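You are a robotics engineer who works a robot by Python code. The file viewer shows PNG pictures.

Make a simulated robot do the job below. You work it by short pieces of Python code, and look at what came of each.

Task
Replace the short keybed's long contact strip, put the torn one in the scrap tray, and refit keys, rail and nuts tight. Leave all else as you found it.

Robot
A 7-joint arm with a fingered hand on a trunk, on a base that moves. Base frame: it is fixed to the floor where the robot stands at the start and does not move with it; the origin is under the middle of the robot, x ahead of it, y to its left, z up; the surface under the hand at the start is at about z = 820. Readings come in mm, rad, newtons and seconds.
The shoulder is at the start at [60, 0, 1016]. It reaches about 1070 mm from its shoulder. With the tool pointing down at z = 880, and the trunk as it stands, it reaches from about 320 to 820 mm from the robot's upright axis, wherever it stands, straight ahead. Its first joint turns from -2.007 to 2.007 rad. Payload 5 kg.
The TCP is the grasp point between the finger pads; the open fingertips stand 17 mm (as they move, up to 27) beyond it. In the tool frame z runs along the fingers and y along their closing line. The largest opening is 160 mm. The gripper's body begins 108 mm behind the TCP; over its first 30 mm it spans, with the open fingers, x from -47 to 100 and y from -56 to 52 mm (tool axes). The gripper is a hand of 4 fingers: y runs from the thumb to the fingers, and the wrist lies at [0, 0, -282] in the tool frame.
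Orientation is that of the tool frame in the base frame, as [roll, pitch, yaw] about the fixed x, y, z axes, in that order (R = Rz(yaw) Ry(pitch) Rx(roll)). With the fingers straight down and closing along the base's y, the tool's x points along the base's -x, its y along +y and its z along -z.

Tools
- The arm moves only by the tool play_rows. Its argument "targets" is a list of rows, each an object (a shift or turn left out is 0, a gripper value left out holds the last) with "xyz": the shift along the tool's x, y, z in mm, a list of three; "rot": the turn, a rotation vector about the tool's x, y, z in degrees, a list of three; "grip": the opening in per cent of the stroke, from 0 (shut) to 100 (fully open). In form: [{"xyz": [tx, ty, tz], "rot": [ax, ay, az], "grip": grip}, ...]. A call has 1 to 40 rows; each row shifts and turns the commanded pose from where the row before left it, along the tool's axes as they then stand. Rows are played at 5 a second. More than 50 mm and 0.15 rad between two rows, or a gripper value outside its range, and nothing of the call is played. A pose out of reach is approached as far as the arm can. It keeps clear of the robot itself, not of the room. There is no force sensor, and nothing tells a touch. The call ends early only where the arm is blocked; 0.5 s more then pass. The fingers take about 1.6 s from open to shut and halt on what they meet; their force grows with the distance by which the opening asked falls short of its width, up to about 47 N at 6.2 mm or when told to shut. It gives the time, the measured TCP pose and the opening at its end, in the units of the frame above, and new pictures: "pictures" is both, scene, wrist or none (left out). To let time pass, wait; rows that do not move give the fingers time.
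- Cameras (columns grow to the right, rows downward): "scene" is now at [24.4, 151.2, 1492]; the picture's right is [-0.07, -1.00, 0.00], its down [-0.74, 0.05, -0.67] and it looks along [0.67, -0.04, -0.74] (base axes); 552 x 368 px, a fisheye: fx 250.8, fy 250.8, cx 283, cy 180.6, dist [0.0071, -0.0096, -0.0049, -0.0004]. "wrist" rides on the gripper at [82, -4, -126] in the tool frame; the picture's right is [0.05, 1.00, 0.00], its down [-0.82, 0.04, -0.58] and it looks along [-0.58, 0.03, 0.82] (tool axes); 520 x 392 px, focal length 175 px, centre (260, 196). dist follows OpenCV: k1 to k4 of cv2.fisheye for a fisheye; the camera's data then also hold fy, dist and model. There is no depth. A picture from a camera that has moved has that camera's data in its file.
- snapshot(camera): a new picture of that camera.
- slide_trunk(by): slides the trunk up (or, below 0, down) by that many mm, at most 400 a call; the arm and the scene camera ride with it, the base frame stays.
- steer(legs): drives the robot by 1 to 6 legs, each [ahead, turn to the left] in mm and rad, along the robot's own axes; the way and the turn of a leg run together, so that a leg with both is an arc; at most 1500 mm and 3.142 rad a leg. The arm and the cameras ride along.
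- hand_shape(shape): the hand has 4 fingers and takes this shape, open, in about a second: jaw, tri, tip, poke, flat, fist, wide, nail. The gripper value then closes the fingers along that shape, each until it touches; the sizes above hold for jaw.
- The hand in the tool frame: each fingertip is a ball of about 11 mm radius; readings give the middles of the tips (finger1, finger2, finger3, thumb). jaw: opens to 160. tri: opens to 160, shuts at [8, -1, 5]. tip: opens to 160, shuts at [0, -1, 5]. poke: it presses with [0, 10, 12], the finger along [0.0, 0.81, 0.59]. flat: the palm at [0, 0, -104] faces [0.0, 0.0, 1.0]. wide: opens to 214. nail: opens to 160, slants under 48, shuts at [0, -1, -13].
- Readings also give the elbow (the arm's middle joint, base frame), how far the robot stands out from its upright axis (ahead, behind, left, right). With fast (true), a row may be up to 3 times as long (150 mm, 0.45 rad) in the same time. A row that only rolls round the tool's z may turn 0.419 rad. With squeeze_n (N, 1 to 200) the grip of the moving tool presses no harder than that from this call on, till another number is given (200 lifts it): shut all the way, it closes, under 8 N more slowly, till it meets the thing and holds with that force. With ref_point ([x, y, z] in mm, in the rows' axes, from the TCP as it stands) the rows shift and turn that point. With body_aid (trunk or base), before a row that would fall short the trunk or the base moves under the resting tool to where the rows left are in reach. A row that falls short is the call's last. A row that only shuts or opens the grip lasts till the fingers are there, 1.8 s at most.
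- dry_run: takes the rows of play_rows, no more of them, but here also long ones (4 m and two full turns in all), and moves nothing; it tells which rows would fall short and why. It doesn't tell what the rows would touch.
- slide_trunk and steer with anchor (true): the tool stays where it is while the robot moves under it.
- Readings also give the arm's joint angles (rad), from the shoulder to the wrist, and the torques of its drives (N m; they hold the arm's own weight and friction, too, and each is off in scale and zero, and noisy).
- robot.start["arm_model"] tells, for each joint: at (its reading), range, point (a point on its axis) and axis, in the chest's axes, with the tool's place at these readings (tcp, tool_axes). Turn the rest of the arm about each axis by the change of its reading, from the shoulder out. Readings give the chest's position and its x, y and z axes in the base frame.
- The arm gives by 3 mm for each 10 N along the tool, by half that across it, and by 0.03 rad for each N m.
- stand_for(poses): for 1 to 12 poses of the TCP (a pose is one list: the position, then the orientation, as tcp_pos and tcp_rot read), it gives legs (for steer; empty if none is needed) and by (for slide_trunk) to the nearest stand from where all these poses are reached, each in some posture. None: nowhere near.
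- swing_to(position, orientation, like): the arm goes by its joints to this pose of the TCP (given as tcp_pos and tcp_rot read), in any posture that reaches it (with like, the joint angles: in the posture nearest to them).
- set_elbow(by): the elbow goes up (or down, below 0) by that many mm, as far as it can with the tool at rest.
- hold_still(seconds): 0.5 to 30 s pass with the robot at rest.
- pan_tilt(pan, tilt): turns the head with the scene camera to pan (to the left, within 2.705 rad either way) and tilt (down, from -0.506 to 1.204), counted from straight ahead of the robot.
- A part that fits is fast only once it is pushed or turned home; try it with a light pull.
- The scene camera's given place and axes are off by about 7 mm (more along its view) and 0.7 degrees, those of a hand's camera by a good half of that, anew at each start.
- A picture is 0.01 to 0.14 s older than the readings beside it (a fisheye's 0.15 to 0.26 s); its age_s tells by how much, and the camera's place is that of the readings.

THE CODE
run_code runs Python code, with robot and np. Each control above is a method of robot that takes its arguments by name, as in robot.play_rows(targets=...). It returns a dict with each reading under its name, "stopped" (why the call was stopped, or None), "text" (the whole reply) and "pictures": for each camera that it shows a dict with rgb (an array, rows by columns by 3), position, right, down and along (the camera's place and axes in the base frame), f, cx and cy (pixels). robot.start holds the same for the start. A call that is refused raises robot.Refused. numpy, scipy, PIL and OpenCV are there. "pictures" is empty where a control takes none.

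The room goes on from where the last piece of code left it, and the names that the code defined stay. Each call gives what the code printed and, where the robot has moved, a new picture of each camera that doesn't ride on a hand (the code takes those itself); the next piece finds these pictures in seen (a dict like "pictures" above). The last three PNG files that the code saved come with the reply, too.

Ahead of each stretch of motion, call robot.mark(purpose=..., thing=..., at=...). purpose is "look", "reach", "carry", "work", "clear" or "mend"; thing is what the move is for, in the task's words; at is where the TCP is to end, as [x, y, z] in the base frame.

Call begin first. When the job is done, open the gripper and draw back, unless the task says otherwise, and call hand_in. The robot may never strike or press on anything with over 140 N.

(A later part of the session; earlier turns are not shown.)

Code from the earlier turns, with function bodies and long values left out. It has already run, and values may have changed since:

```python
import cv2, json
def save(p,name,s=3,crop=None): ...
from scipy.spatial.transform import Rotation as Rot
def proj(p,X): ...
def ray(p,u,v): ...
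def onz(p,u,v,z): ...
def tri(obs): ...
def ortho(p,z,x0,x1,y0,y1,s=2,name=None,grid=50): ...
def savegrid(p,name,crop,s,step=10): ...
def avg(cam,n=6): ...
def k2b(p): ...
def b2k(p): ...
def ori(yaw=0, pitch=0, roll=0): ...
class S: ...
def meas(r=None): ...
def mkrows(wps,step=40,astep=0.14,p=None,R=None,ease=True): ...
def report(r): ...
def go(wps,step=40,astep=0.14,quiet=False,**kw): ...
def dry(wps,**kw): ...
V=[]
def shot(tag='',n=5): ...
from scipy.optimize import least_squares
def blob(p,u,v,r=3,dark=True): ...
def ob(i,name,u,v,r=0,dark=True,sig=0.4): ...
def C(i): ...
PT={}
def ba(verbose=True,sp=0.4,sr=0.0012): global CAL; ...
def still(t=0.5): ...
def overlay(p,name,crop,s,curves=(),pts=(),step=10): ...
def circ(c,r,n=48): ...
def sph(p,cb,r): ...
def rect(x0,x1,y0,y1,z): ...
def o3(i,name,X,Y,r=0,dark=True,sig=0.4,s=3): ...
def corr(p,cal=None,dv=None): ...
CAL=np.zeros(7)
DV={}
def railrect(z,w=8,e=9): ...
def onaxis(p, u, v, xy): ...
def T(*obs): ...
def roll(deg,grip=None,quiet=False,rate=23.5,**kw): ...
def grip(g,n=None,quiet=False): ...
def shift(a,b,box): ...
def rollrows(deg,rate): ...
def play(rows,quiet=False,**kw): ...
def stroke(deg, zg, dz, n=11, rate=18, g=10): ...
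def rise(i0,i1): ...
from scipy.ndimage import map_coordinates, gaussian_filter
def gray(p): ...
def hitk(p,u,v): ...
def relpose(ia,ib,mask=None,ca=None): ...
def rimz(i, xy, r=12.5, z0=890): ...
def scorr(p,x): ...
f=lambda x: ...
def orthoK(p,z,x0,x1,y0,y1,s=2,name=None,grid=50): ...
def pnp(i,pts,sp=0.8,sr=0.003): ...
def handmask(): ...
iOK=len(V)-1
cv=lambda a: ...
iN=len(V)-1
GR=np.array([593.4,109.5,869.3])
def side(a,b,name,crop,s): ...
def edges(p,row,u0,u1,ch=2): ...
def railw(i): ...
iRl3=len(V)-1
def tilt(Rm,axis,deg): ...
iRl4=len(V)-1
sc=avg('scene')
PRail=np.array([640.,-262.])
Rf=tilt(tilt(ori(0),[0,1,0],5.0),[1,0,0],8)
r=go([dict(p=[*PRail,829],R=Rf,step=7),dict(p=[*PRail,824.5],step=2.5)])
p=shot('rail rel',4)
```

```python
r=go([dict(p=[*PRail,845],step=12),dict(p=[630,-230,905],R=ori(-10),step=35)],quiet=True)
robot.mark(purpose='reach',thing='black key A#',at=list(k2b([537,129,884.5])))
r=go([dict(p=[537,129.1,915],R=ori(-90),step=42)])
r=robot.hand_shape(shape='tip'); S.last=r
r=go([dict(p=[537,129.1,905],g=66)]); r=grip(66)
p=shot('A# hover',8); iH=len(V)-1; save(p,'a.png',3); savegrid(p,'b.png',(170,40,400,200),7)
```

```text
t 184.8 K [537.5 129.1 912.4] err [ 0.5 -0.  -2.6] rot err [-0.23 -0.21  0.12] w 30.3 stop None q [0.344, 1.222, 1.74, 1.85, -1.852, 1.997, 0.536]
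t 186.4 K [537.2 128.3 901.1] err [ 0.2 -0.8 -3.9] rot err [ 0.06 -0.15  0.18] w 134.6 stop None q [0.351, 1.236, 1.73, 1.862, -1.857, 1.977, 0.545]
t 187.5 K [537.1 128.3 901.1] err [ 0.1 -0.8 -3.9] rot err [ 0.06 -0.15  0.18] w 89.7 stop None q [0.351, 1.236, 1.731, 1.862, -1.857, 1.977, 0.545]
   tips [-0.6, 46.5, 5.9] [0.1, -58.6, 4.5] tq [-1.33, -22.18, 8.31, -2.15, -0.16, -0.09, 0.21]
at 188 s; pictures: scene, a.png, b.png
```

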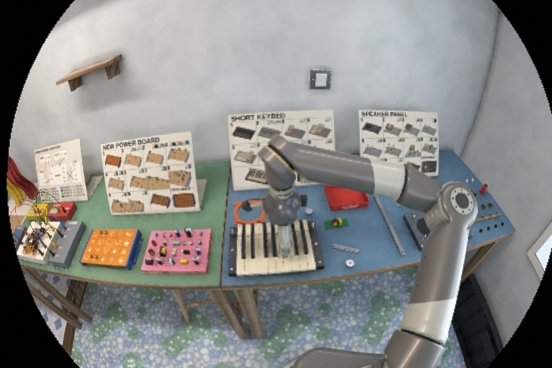

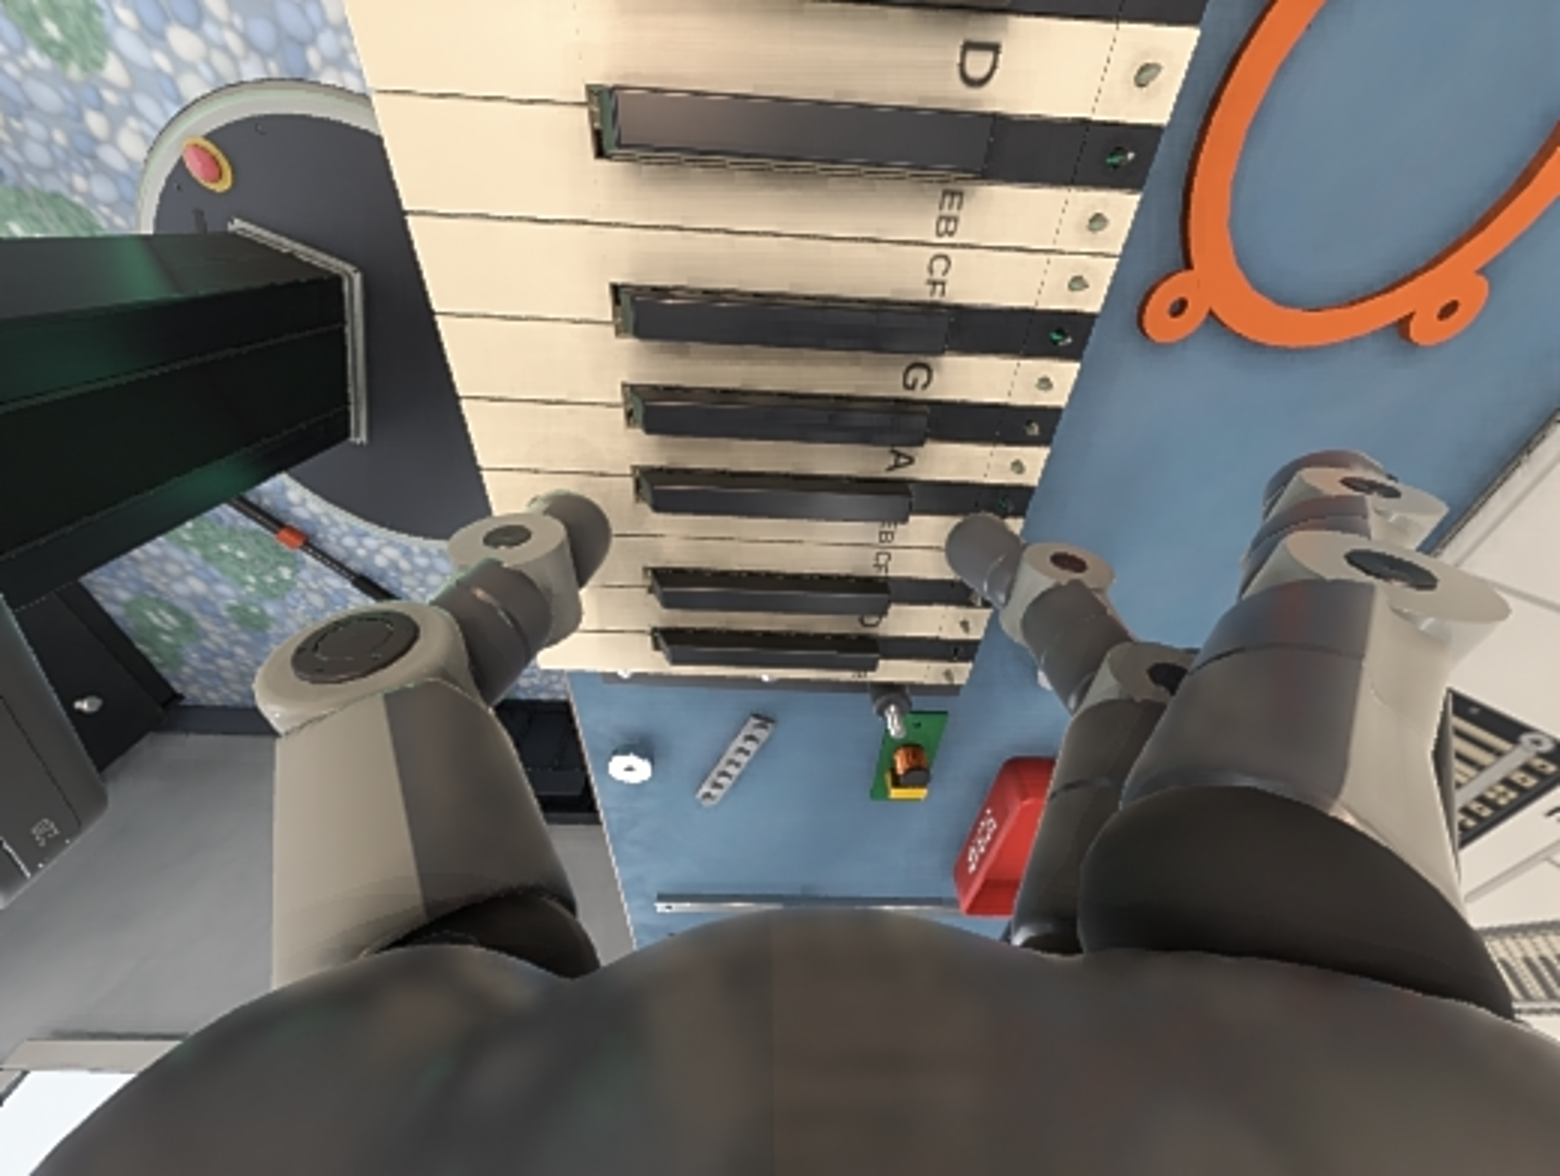

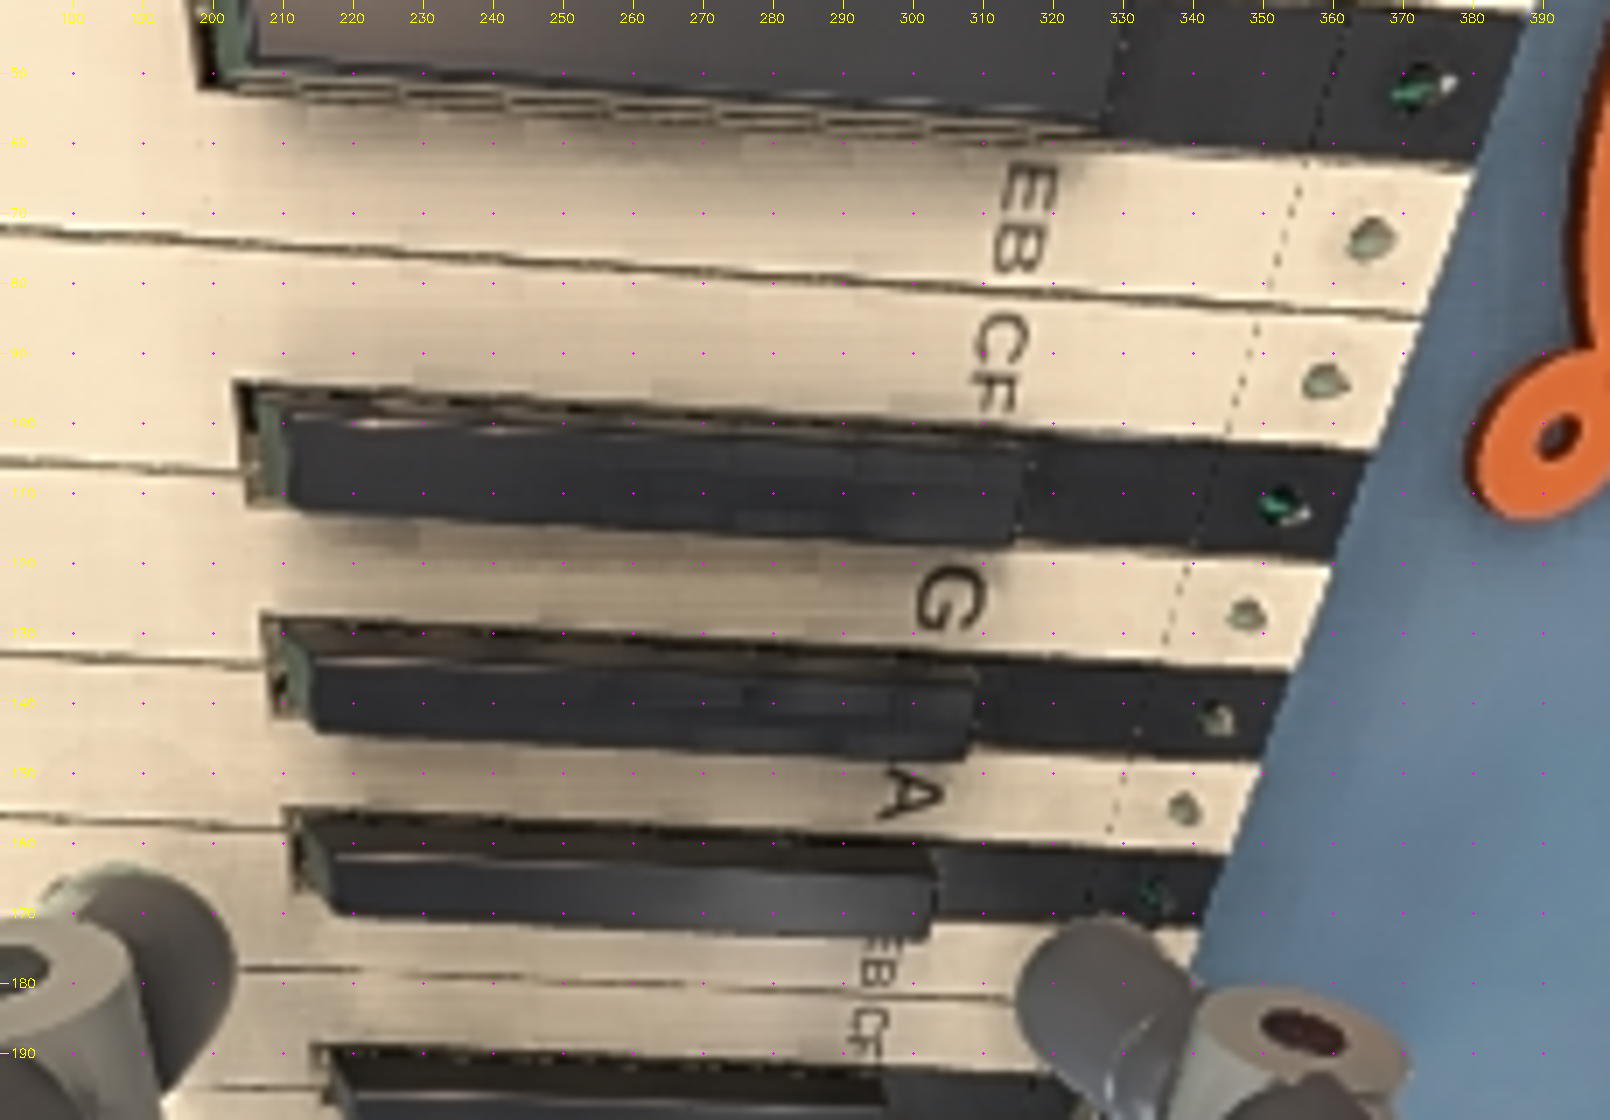

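```python
r=still(); print(r['fingertips'],r['chest position'])
V.pop(); p=shot('A# hover',8); iH=len(V)-1
ZW=866.6; YB=[155.2+22.74*(k-5) for k in range(11)]; XF,XR,XN=437.9,622.0,487.9
def handpoly(p):
    # rough mask of what the hand hides
    m=np.zeros((392,520),np.uint8); m[298:]=1
    tb=p['tp']+p['tips']@p['tR'].T
    for t,base,rad in zip(p['tips'],([30,42,-100],[0,42,-100],[-30,42,-100],[0,-45,-100]),(15,15,15,17)):
        base=np.array(base,float); sg=np.sign(t[1]); L=np.linalg.norm(t-base); bul=np.sqrt(max(128**2-L**2,0))*0.62
        n=np.array([0,(t-base)[2],-(t-base)[1]])/L*sg
        for s in np.linspace(0,0.75,14):
            c=p['tp']+p['tR']@(t+(base-t)*s+n*bul*np.sin(np.pi*s)**0.8); d=(c-p['position'])@p['along']
            cv2.circle(m,tuple(int(a) for a in proj(p,c)),int((rad+10*s)*175/d*1.1),1,-1)
    return m>0
def sample_edges(p,segs,rng=2.5,ds=4.0,mask=None):
    g=p['rgb'].astype(float).mean(2); out=[]; ts=np.arange(-rng-1.5,rng+1.51,0.1)
    for j,(a,b,typ) in enumerate(segs):
        a,b=np.array(a,float),np.array(b,float); n=max(2,int(np.linalg.norm(b-a)/ds)); X=k2b(a+np.outer((np.arange(n)+.5)/n,b-a))
        ok=(X-p['position'])@p['along']>30; uv=proj(p,X); t=proj(p,X+k2b(b-a)/np.linalg.norm(b-a))-uv; t/=np.linalg.norm(t,axis=1)[:,None]+1e-9
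        for k in range(n):
            u,v=uv[k]
            if not ok[k] or not(5<u<514 and 5<v<386) or (mask is not None and mask[int(v),int(u)]): continue
            nn=np.array([-t[k,1],t[k,0]])
            if typ!='dark' and typ!='bright':
                if (proj(p,X[k]+k2b(typ))-uv[k])@nn<0: nn=-nn   # typ: direction to the brighter side
            pr=np.mean([map_coordinates(g,[v+ts*nn[1]+w*t[k,1],u+ts*nn[0]+w*t[k,0]],order=1) for w in(-1.5,-.5,.5,1.5)],0)
            if typ=='dark': sc=gaussian_filter(pr,6,order=2)*100
            elif typ=='bright': sc=-gaussian_filter(pr,6,order=2)*100
            else: sc=gaussian_filter(pr,6,order=1)*10
            m=np.argmax(sc[15:-15])+15
            if sc[m]<6 or m in(15,len(ts)-16): continue
            out.append((X[k],uv[k]+ts[m]*nn,nn,j))
    return out
WH=['E2','D2','C2','B','A','G','F','E1','D1','C1']; present={k:True for k in WH}
TAIL={'E2':(41.9,54),'D2':(67.5,82.5),'C2':(96.5,109),'B':(110,122.5),'A':(136,148.3),'G':(162.2,174.5),'F':(188,200.2),'E1':(201.2,214),'D1':(228,243),'C1':(256.5,268.5)}
def bedsegs():
    s=[]
    for k,n in enumerate(WH):
        if not present[n]: continue
        s.append(([XF,YB[k]+2,ZW],[XF,YB[k+1]-2,ZW],[1,0,0])); s.append(([XR,TAIL[n][0]+2,ZW],[XR,TAIL[n][1]-2,ZW],[-1,0,0]))
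        if k<9 and present[WH[k+1]]: s.append(([XF+2,YB[k+1],ZW],[XR-2 if n in('C2','F') else XN-3,YB[k+1],ZW],'dark'))
    return s
def locate(i,extra=(),verbose=True,sp=2.0,sr=0.004,pts=(),occl=None):
    if i<0: i+=len(V)
    DV[i]=DV.get(i,np.zeros(6))
    for rng in (3.5,1.5):
        p=C(i); m=handpoly(p)
        if occl is not None: m=m|occl
        E=sample_edges(p,bedsegs()+list(extra),rng,mask=m)
        X=np.array([e[0] for e in E]); U=np.array([e[1] for e in E]); N=np.array([e[2] for e in E])
        P=[(PT[n],np.array(blob(V[i],*proj(p,PT[n]),max(2,int(3*175/((PT[n]-p['position'])@p['along'])+1))))) for n in pts if (PT[n]-p['position'])@p['along']>30 and 8<proj(p,PT[n])[0]<511 and 8<proj(p,PT[n])[1]<290 and not m[int(proj(p,PT[n])[1]),int(proj(p,PT[n])[0])]]
        def f(d):
            q=corr(V[i],CAL,d); return np.concatenate([((proj(q,X)-U)*N).sum(1)/0.35]+[(proj(q,a)-b)/0.2 for a,b in P]+[d[:3]/sp,d[3:]/sr])
        s=least_squares(f,DV[i],loss='cauchy',x_scale=[1,1,1,.005,.005,.005]); DV[i]=s.x
    p=C(i)
    if verbose: print(V[i]['tag'],len(E),len(P),'res',round(np.median(np.abs(s.fun[:len(E)]))*0.35,2),'tcp',b2k(p['tp']).round(2),'d',b2k(s.x[:3]).round(2),np.degrees(b2k(s.x[3:])).round(2))
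    return p
RING=['r1','r2','r3','r4','g1','g2']
for i in (1,3,4,iOK,iN,iH): locate(i,pts=RING)
overlay(C(iH),'a.png',(100,0,520,260),4,[np.array([a,b]) for a,b,t in bedsegs()]+[rect(494.5,579,y-4.2,y+4.2,877.5) for y in (129.1,155.3,181.3)])
```

```text
t 188.2 K [537.1 128.3 901.1] err [ 0.1 -0.8 -3.9] rot err [ 0.06 -0.15  0.18] w 106.0 stop None q [0.351, 1.236, 1.731, 1.862, -1.857, 1.977, 0.545]
[[30.0, 124.3, -13.8], [-0.3, 63.1, 7.4], [-29.5, 124.0, -13.7], [0.2, -64.7, 4.8]] [0.2, 0.3, 1016.7]
mid 119 6 res 0.1 tcp [597.44 152.81 985.26] d [ 1.03 -1.41 -0.54] [ 0.17 -0.1   0.03]
nutR_hover 93 2 res 0.02 tcp [584.75  24.24 924.35] d [ 0.18  0.22 -0.75] [-0.02 -0.06  0.  ]
nR-100 112 1 res 0.1 tcp [585.    24.55 923.68] d [ 0.02  0.58 -0.62] [ 0.02 -0.16  0.11]
over keys 149 2 res 0.1 tcp [537.3  193.04 920.34] d [ 0.12  0.13 -0.26] [ 0.23  0.02 -0.05]
nail 159 4 res 0.11 tcp [593.31 110.28 923.14] d [ 0.39 -0.72 -0.66] [-0.02  0.02  0.01]
A# hover 163 4 res 0.12 tcp [537.58 127.44 901.69] d [ 0.52 -0.81  0.59] [-0.   -0.05 -0.02]
at 188 s; pictures: scene, a.png
```

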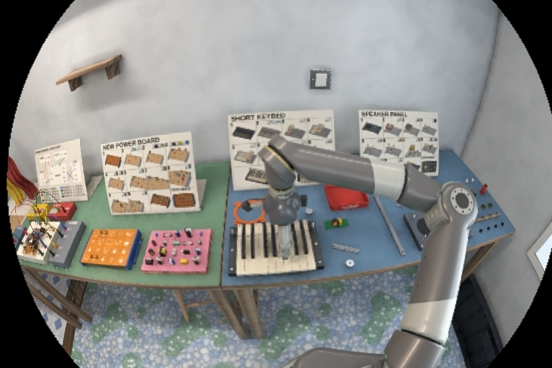

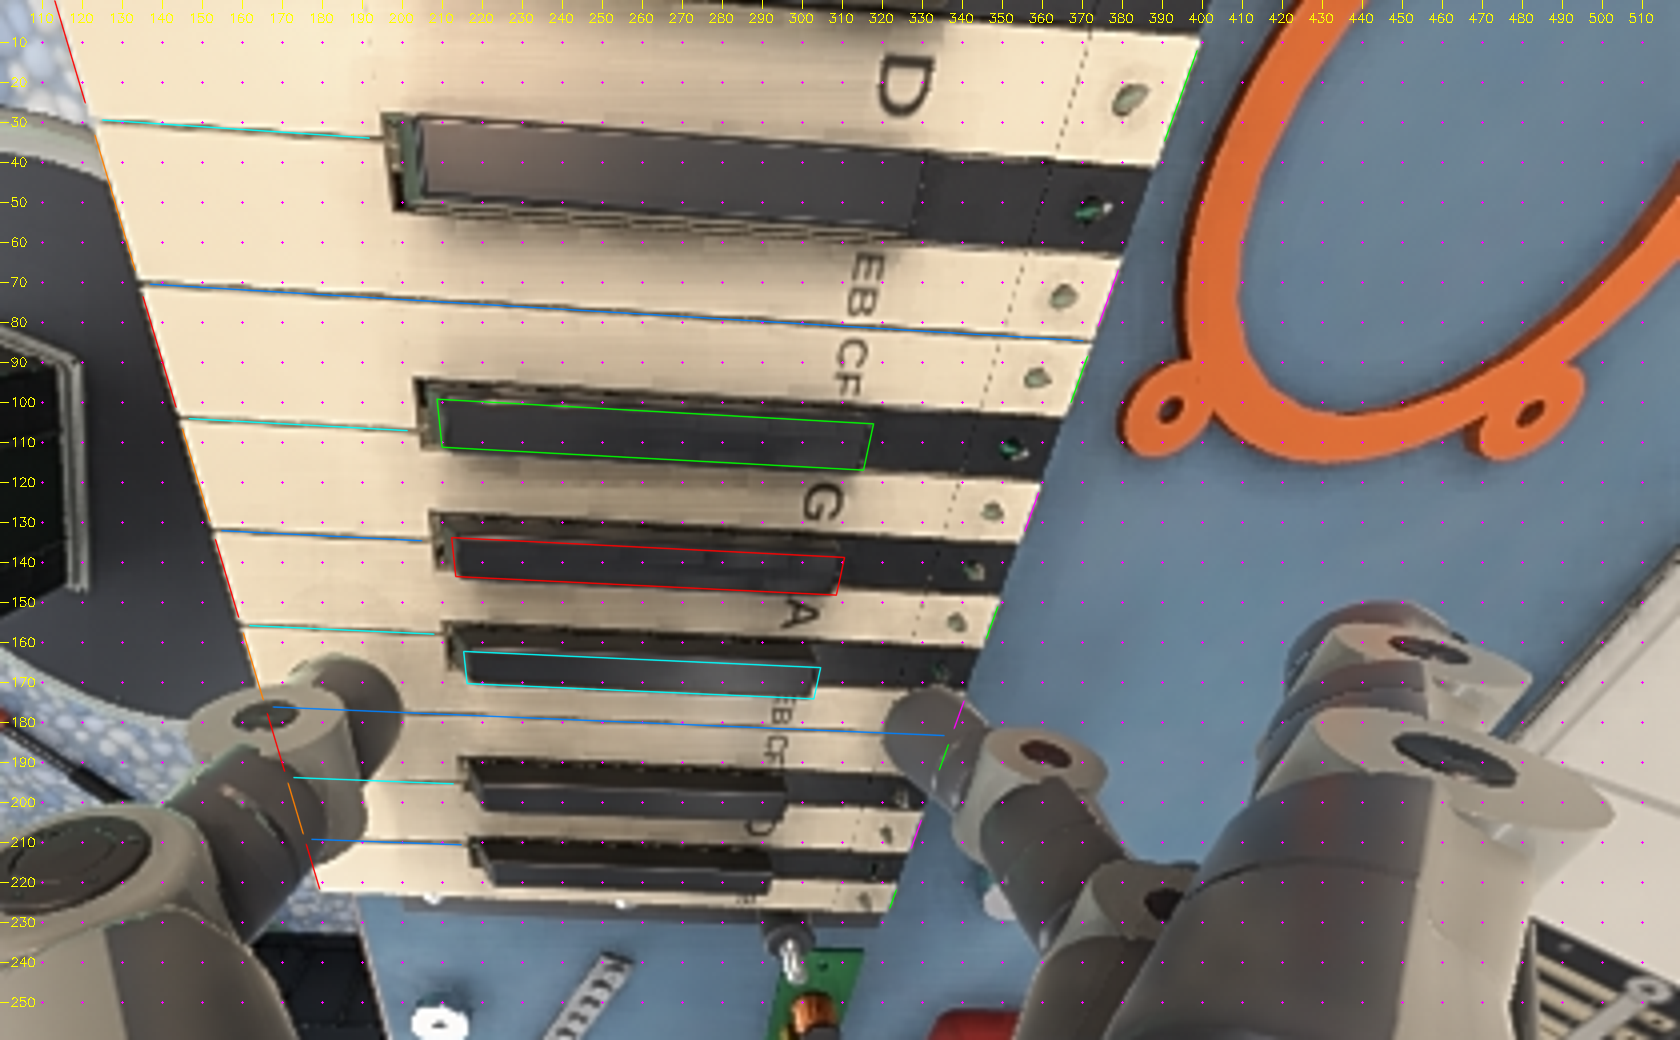

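```python
def sync(i=-1,rot=True):
    p=C(i); S.p=p['tp'].copy()
    if rot: S.R=p['tR'].copy()
BY={'A#':129.1,'G#':155.2,'F#':181.3}; BX,BZ=537.0,885.6
sync(iH)
r=go([dict(p=[BX,BY['A#'],892],R=ori(-90),step=6),dict(p=[BX,BY['A#'],BZ],step=3.5)])
p=shot('A# open',4); locate(-1,pts=RING); REF={'A#':[len(V)-1]}
r=grip(45,12); 
p=shot('A# grip',6); locate(-1,pts=RING); REF['A#'].append(len(V)-1); print(r['fingertips'])
side(V[-2],V[-1],'a.png',(160,110,380,230),4); save(p,'b.png',7,(160,110,380,230))
```

```text
t 189.5 K [536.  130.3 885.6] err [-1.   1.2  0. ] rot err [0.06 0.55 0.24] w 106.0 stop None q [0.342, 1.253, 1.709, 1.869, -1.861, 1.958, 0.562]
A# open 160 4 res 0.19 tcp [536.68 129.48 887.28] d [ 0.68 -0.85  1.68] [ 0.01 -0.12 -0.03]
t 191.0 K [538.2 129.5 889.6] err [1.2 0.4 4. ] rot err [-0.    0.03  0.29] w 70.5 stop None q [0.344, 1.25, 1.712, 1.869, -1.862, 1.958, 0.562]
   tips [0.4, 42.6, 5.6] [0.7, -49.6, 4.5] tq [-1.0, -21.1, 6.55, 0.22, 1.07, 0.42, 0.18]
A# grip 138 4 res 0.18 tcp [537.96 129.86 888.9 ] d [-0.21  0.31 -0.7 ] [ 0.05 -0.07 -0.12]
[[30.4, 115.2, -5.6], [0.4, 42.6, 5.6], [-29.6, 116.5, -8.2], [0.7, -49.6, 4.5]]
at 191 s; pictures: scene, a.png, b.png
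```

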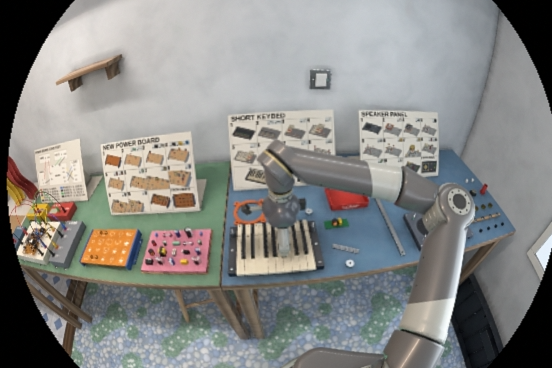

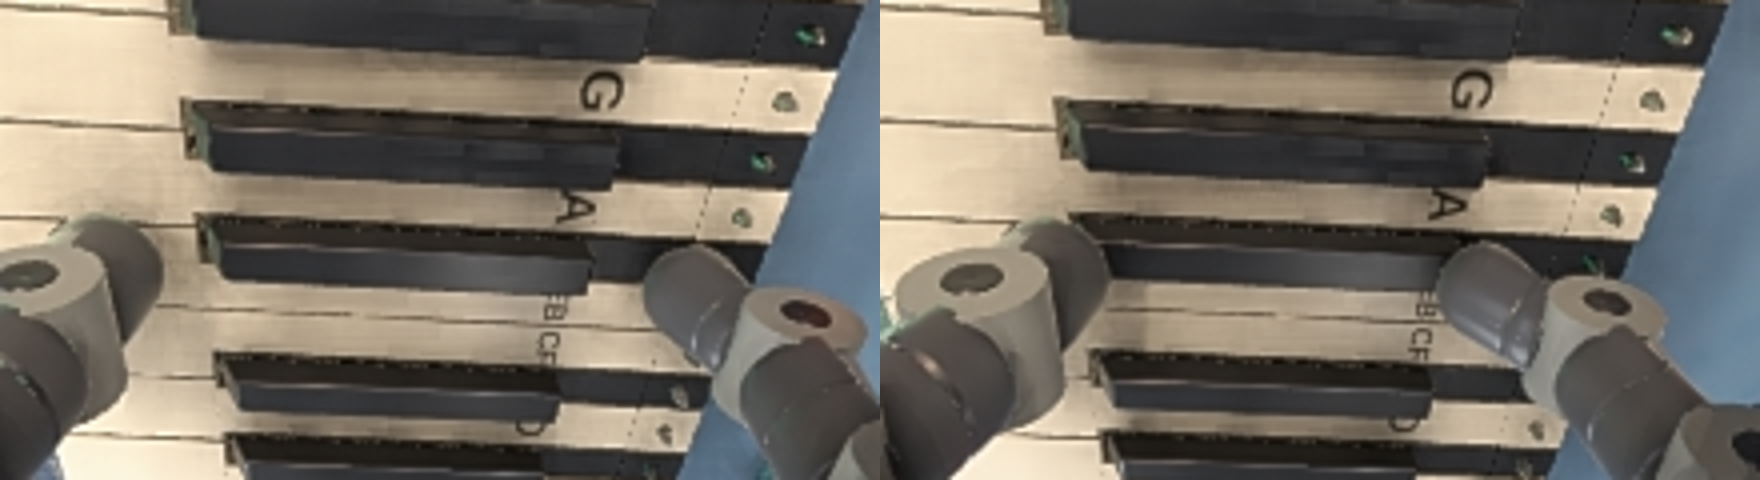

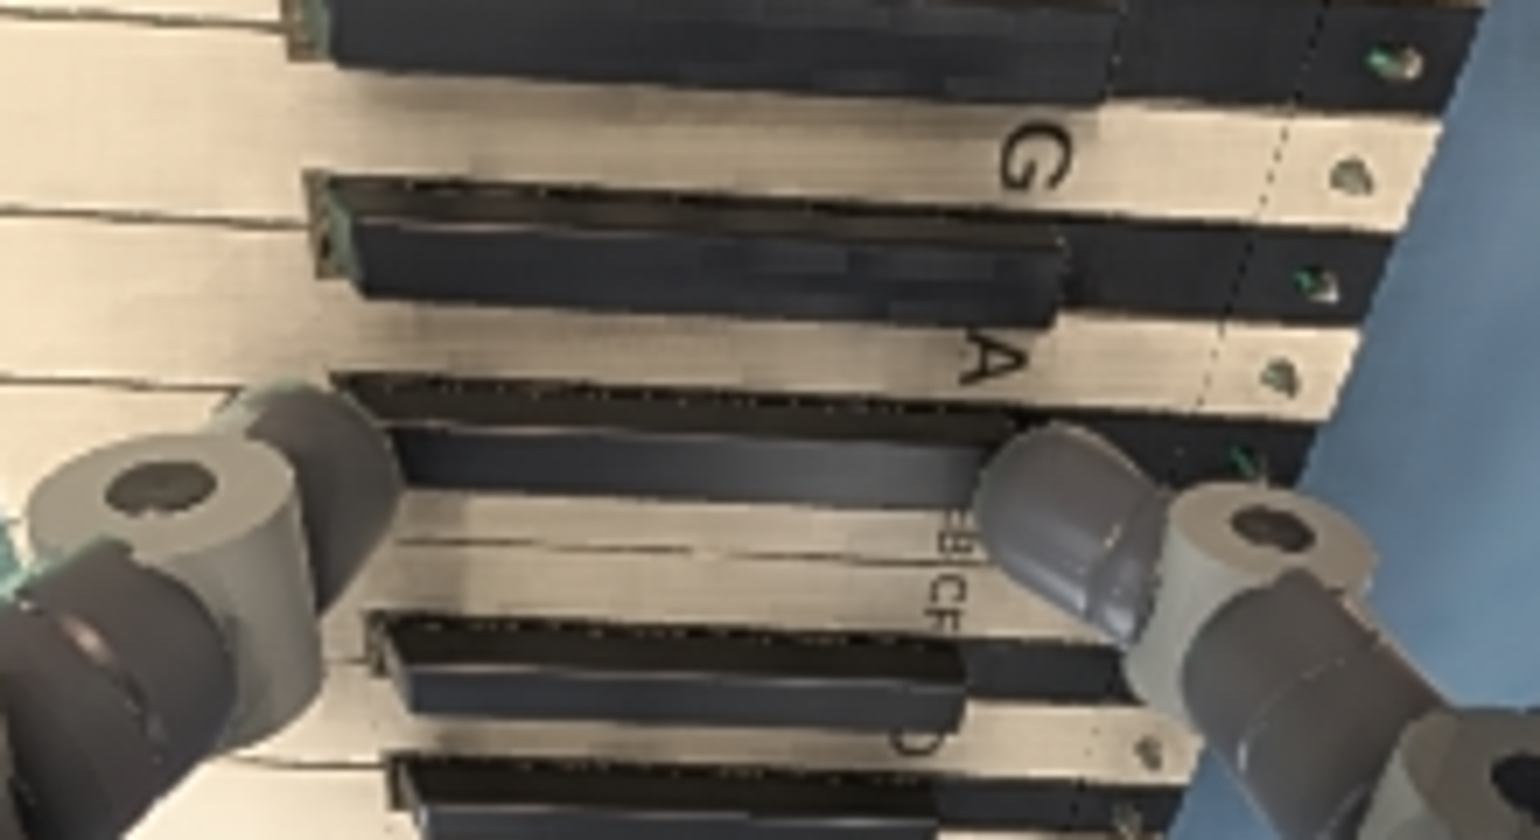

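```python
RB=tilt(ori(-90),[0,1,0],4.7); BX,BZ=559.0,878.0
robot.mark(purpose='mend',thing='black key A#',at=list(k2b([BX,BY['A#'],BZ])))
S.p=S.p+k2b([0,0,0.5])
r=go([dict(p=[539,BY['A#'],890],g=88),dict(p=[545,BY['A#'],896],step=3),dict(p=[BX,BY['A#'],896],R=RB,step=5),dict(p=[BX,BY['A#'],884],step=5)])
print(r['fingertips'],r['joint torques'])
p=shot('A# pre',4); locate(-1,pts=RING); save(p,'a.png',6,(140,90,400,240))
```

```text
t 193.4 K [559.4 130.2 887.1] err [0.4 1.1 3.1] rot err [ 0.    0.03 -0.11] w 138.8 stop None q [0.284, 1.248, 1.656, 1.724, -1.827, 2.004, 0.45]
[[30.0, 125.3, -15.3], [0.0, 80.4, 5.9], [-30.5, 125.7, -15.1], [0.1, -82.7, 4.5]] [-0.72, -24.04, 8.49, -1.45, -0.04, -0.1, 0.32]
A# pre 169 4 res 0.19 tcp [559.38 130.28 886.95] d [-0.    0.04 -0.15] [0.08 0.03 0.04]
at 193 s; pictures: scene, a.png
```

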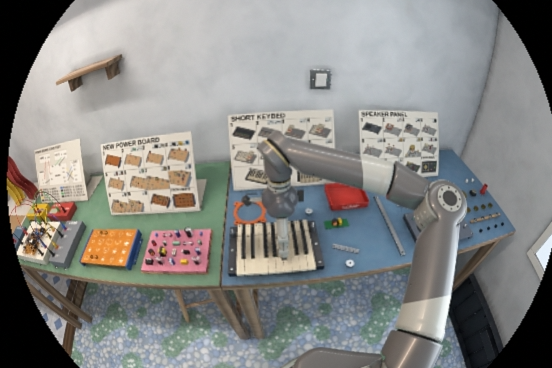

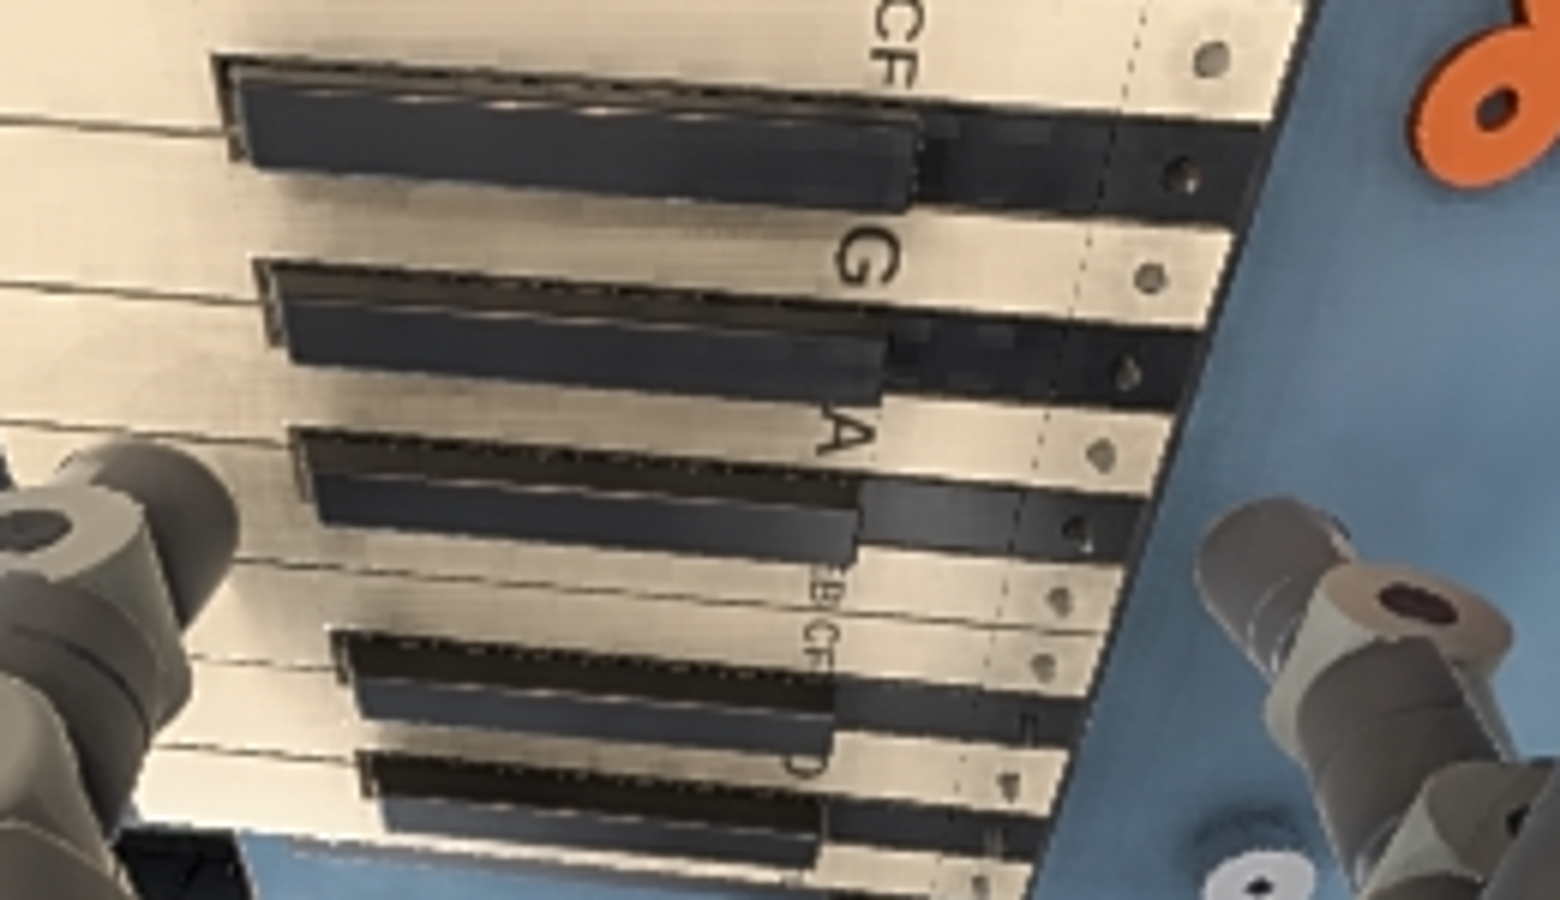

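```python
sync(-1,rot=False)
r=go([dict(p=[BX,BY['A#'],BZ],step=3)]); print(r['joint torques'])
p=shot('A# open',4); locate(-1,pts=RING); REF={'A#':[len(V)-1]}; save(p,'a.png',6,(140,90,400,240))
```

```text
t 194.5 K [558.9 129.5 877.5] err [-0.1  0.4 -0.5] rot err [ 0.    0.03 -0.11] w 138.8 stop None q [0.29, 1.258, 1.646, 1.738, -1.831, 1.988, 0.463]
[-0.86, -23.44, 9.01, -2.19, 0.17, -0.13, 0.23]
A# open 168 3 res 0.18 tcp [558.69 128.59 877.5 ] d [-0.19 -0.86 -0.  ] [-0.01  0.2  -0.03]
at 195 s; pictures: scene, a.png
```

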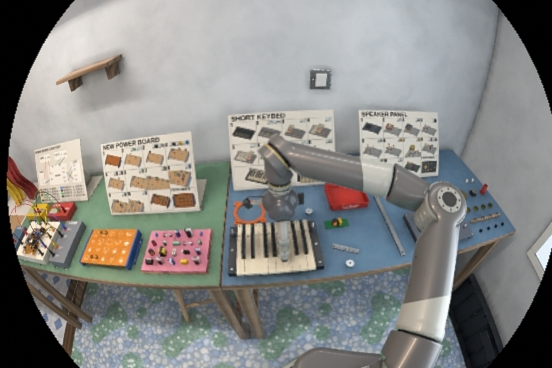

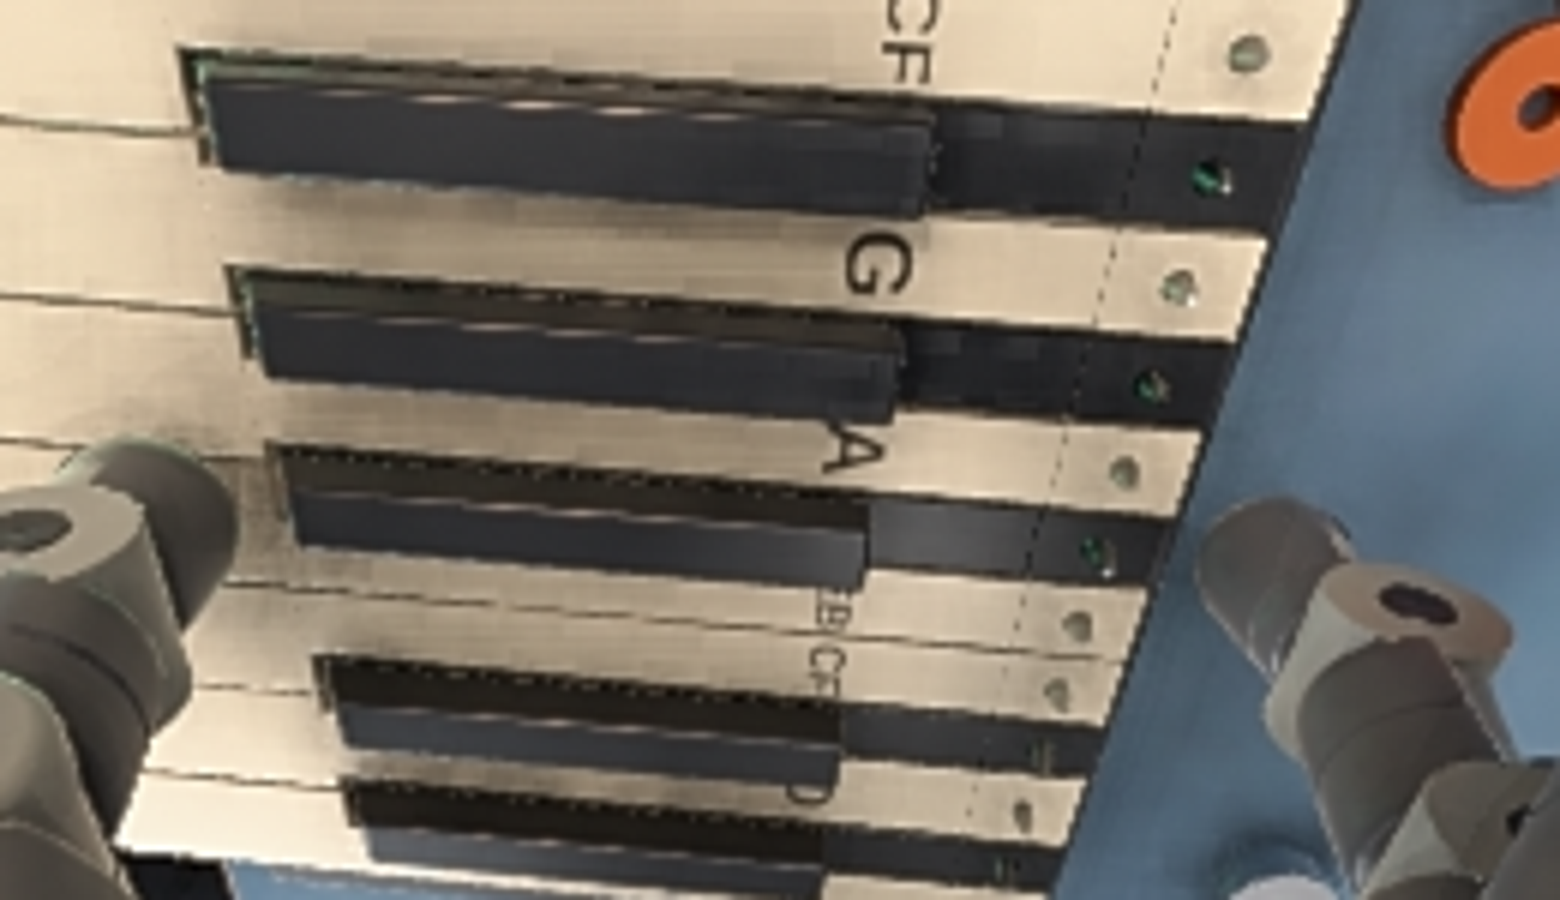

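```python
r=grip(72,7)
p=shot('A# grip',6); locate(-1,pts=RING); REF['A#'].append(len(V)-1); save(p,'a.png',6,(140,90,400,240))
robot.mark(purpose='work',thing='black key A#',at=list(k2b([BX,BY['A#'],BZ+35])))
r=go([dict(p=[BX,BY['A#'],BZ+5],step=1.7)]); print(r['fingertips'],r['joint torques'])
p=shot('A# lift',6); locate(-1,pts=RING); save(p,'b.png',6,(140,90,400,240))
```

```text
t 195.8 K [558.9 128.5 878.5] err [-0.1 -0.6  0.5] rot err [ 0.    0.03 -0.11] w 125.8 stop None q [0.288, 1.258, 1.646, 1.735, -1.831, 1.99, 0.461]
   tips [-0.6, 71.1, 6.7] [0.5, -74.9, 5.4] tq [-0.84, -23.36, 8.9, -1.58, 0.82, 0.32, 0.24]
A# grip 154 3 res 0.19 tcp [559.67 128.61 877.83] d [ 0.81  0.1  -0.67] [ 0.07  0.17 -0.02]
t 196.9 K [560.1 129.6 883.4] err [1.1 0.5 0.4] rot err [ 0.    0.03 -0.11] w 131.2 stop None q [0.288, 1.25, 1.649, 1.731, -1.826, 1.993, 0.457]
[[29.8, 107.0, -1.4], [-0.6, 71.1, 6.7], [-30.3, 95.3, 3.8], [0.5, -74.9, 5.4]] [-0.65, -24.17, 9.08, -0.72, 0.45, 0.06, 0.15]
A# lift 159 4 res 0.19 tcp [559.01 128.92 882.35] d [-1.08 -0.63 -1.05] [ 0.05 -0.03  0.02]
at 197 s; pictures: scene, a.png, b.png
```

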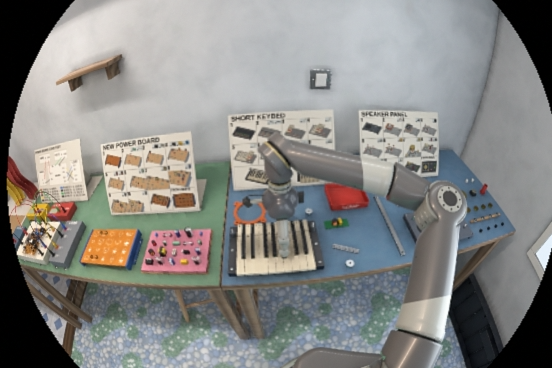

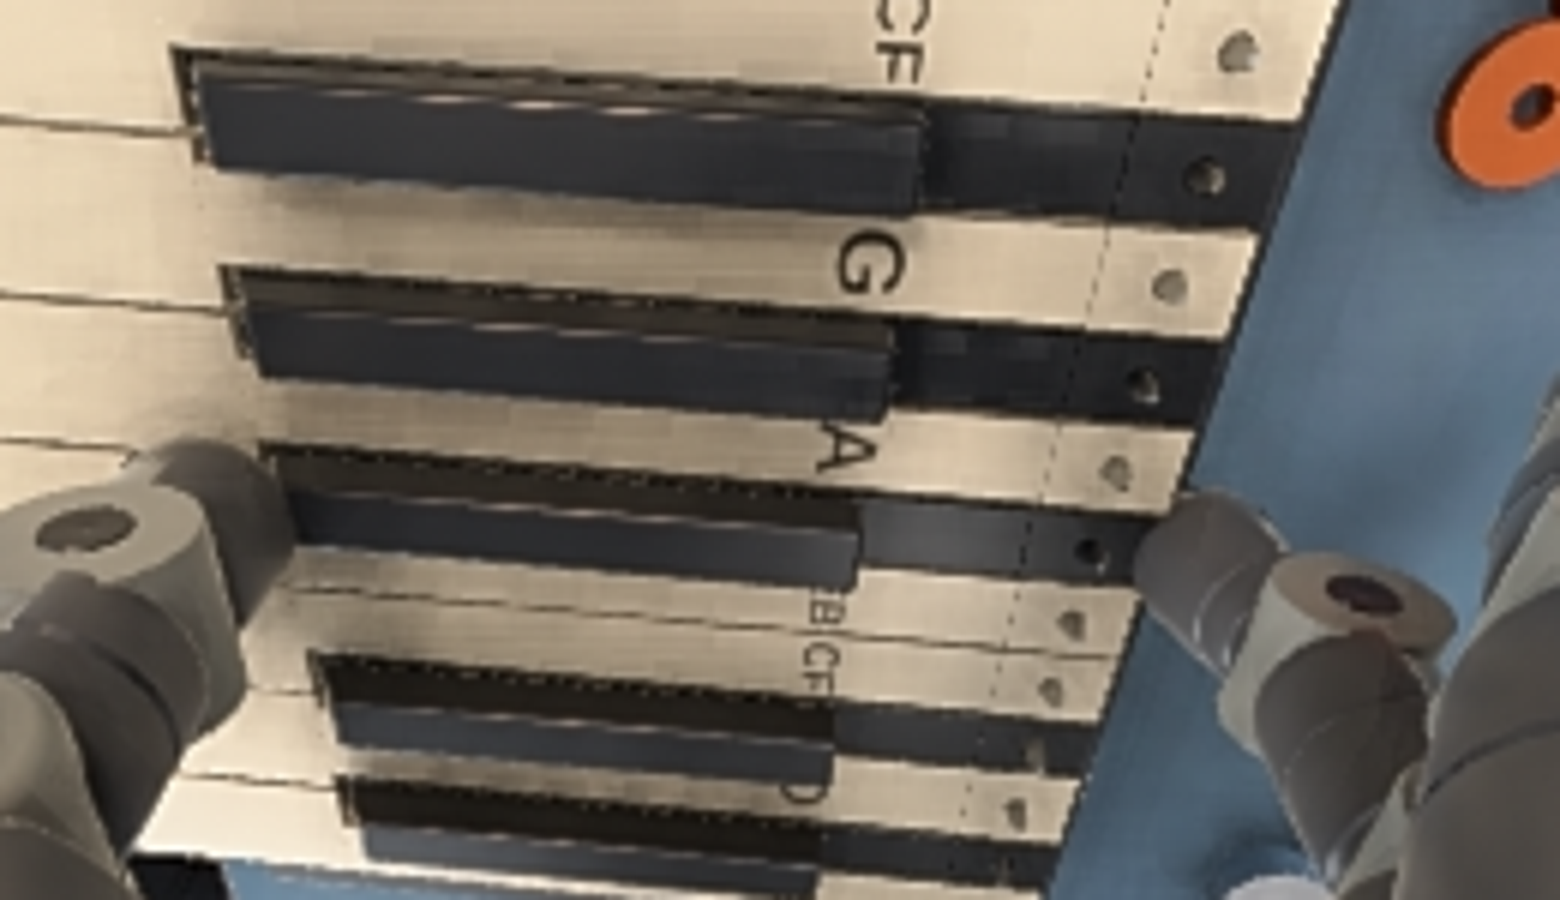

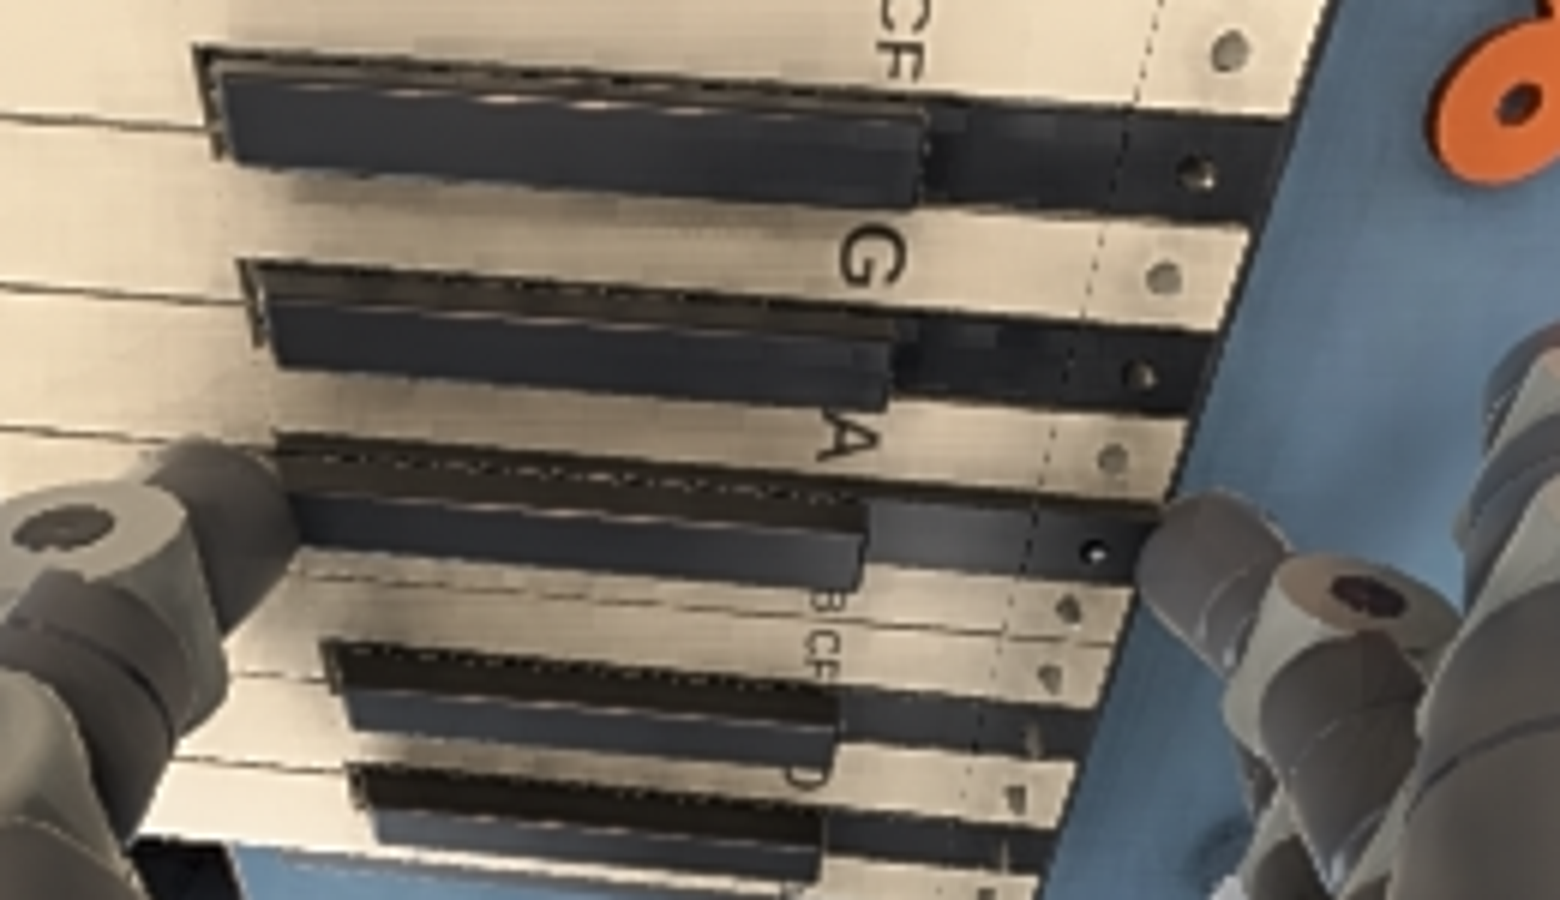

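```python
r=go([dict(p=[BX,BY['A#'],BZ+18],step=3),dict(p=[BX,BY['A#'],BZ+36],step=9)]); 
p=shot('A# up',6); locate(-1,pts=RING); REF['A#'].append(len(V)-1); save(p,'b.png',6,(140,90,400,240))
PB={'A#':np.array([785.,58.]),'G#':np.array([755.,58.]),'F#':np.array([725.,58.])}
RBt=tilt(ori(0),[-1,0,0],4.7)
dry([dict(p=[*PB['A#'],900],R=RBt),dict(p=[*PB['A#'],845])])
```

```text
t 198.7 K [560.5 129.9 914.2] err [1.5 0.8 0.2] rot err [ 0.06 -0.08 -0.05] w 126.0 stop None q [0.284, 1.206, 1.679, 1.696, -1.806, 2.042, 0.415]
A# up 156 4 res 0.16 tcp [560.34 129.28 912.92] d [-0.2  -0.64 -1.28] [ 0.    0.09 -0.02]
14 every row is in reach
fingertips at the last pose, as now bent (base frame): [[653.0, 413.0, 837.0], [696.0, 381.0, 831.0], [713.0, 422.0, 832.0], [741.0, 259.0, 844.0]]
at 205 s; pictures: scene, b.png
```

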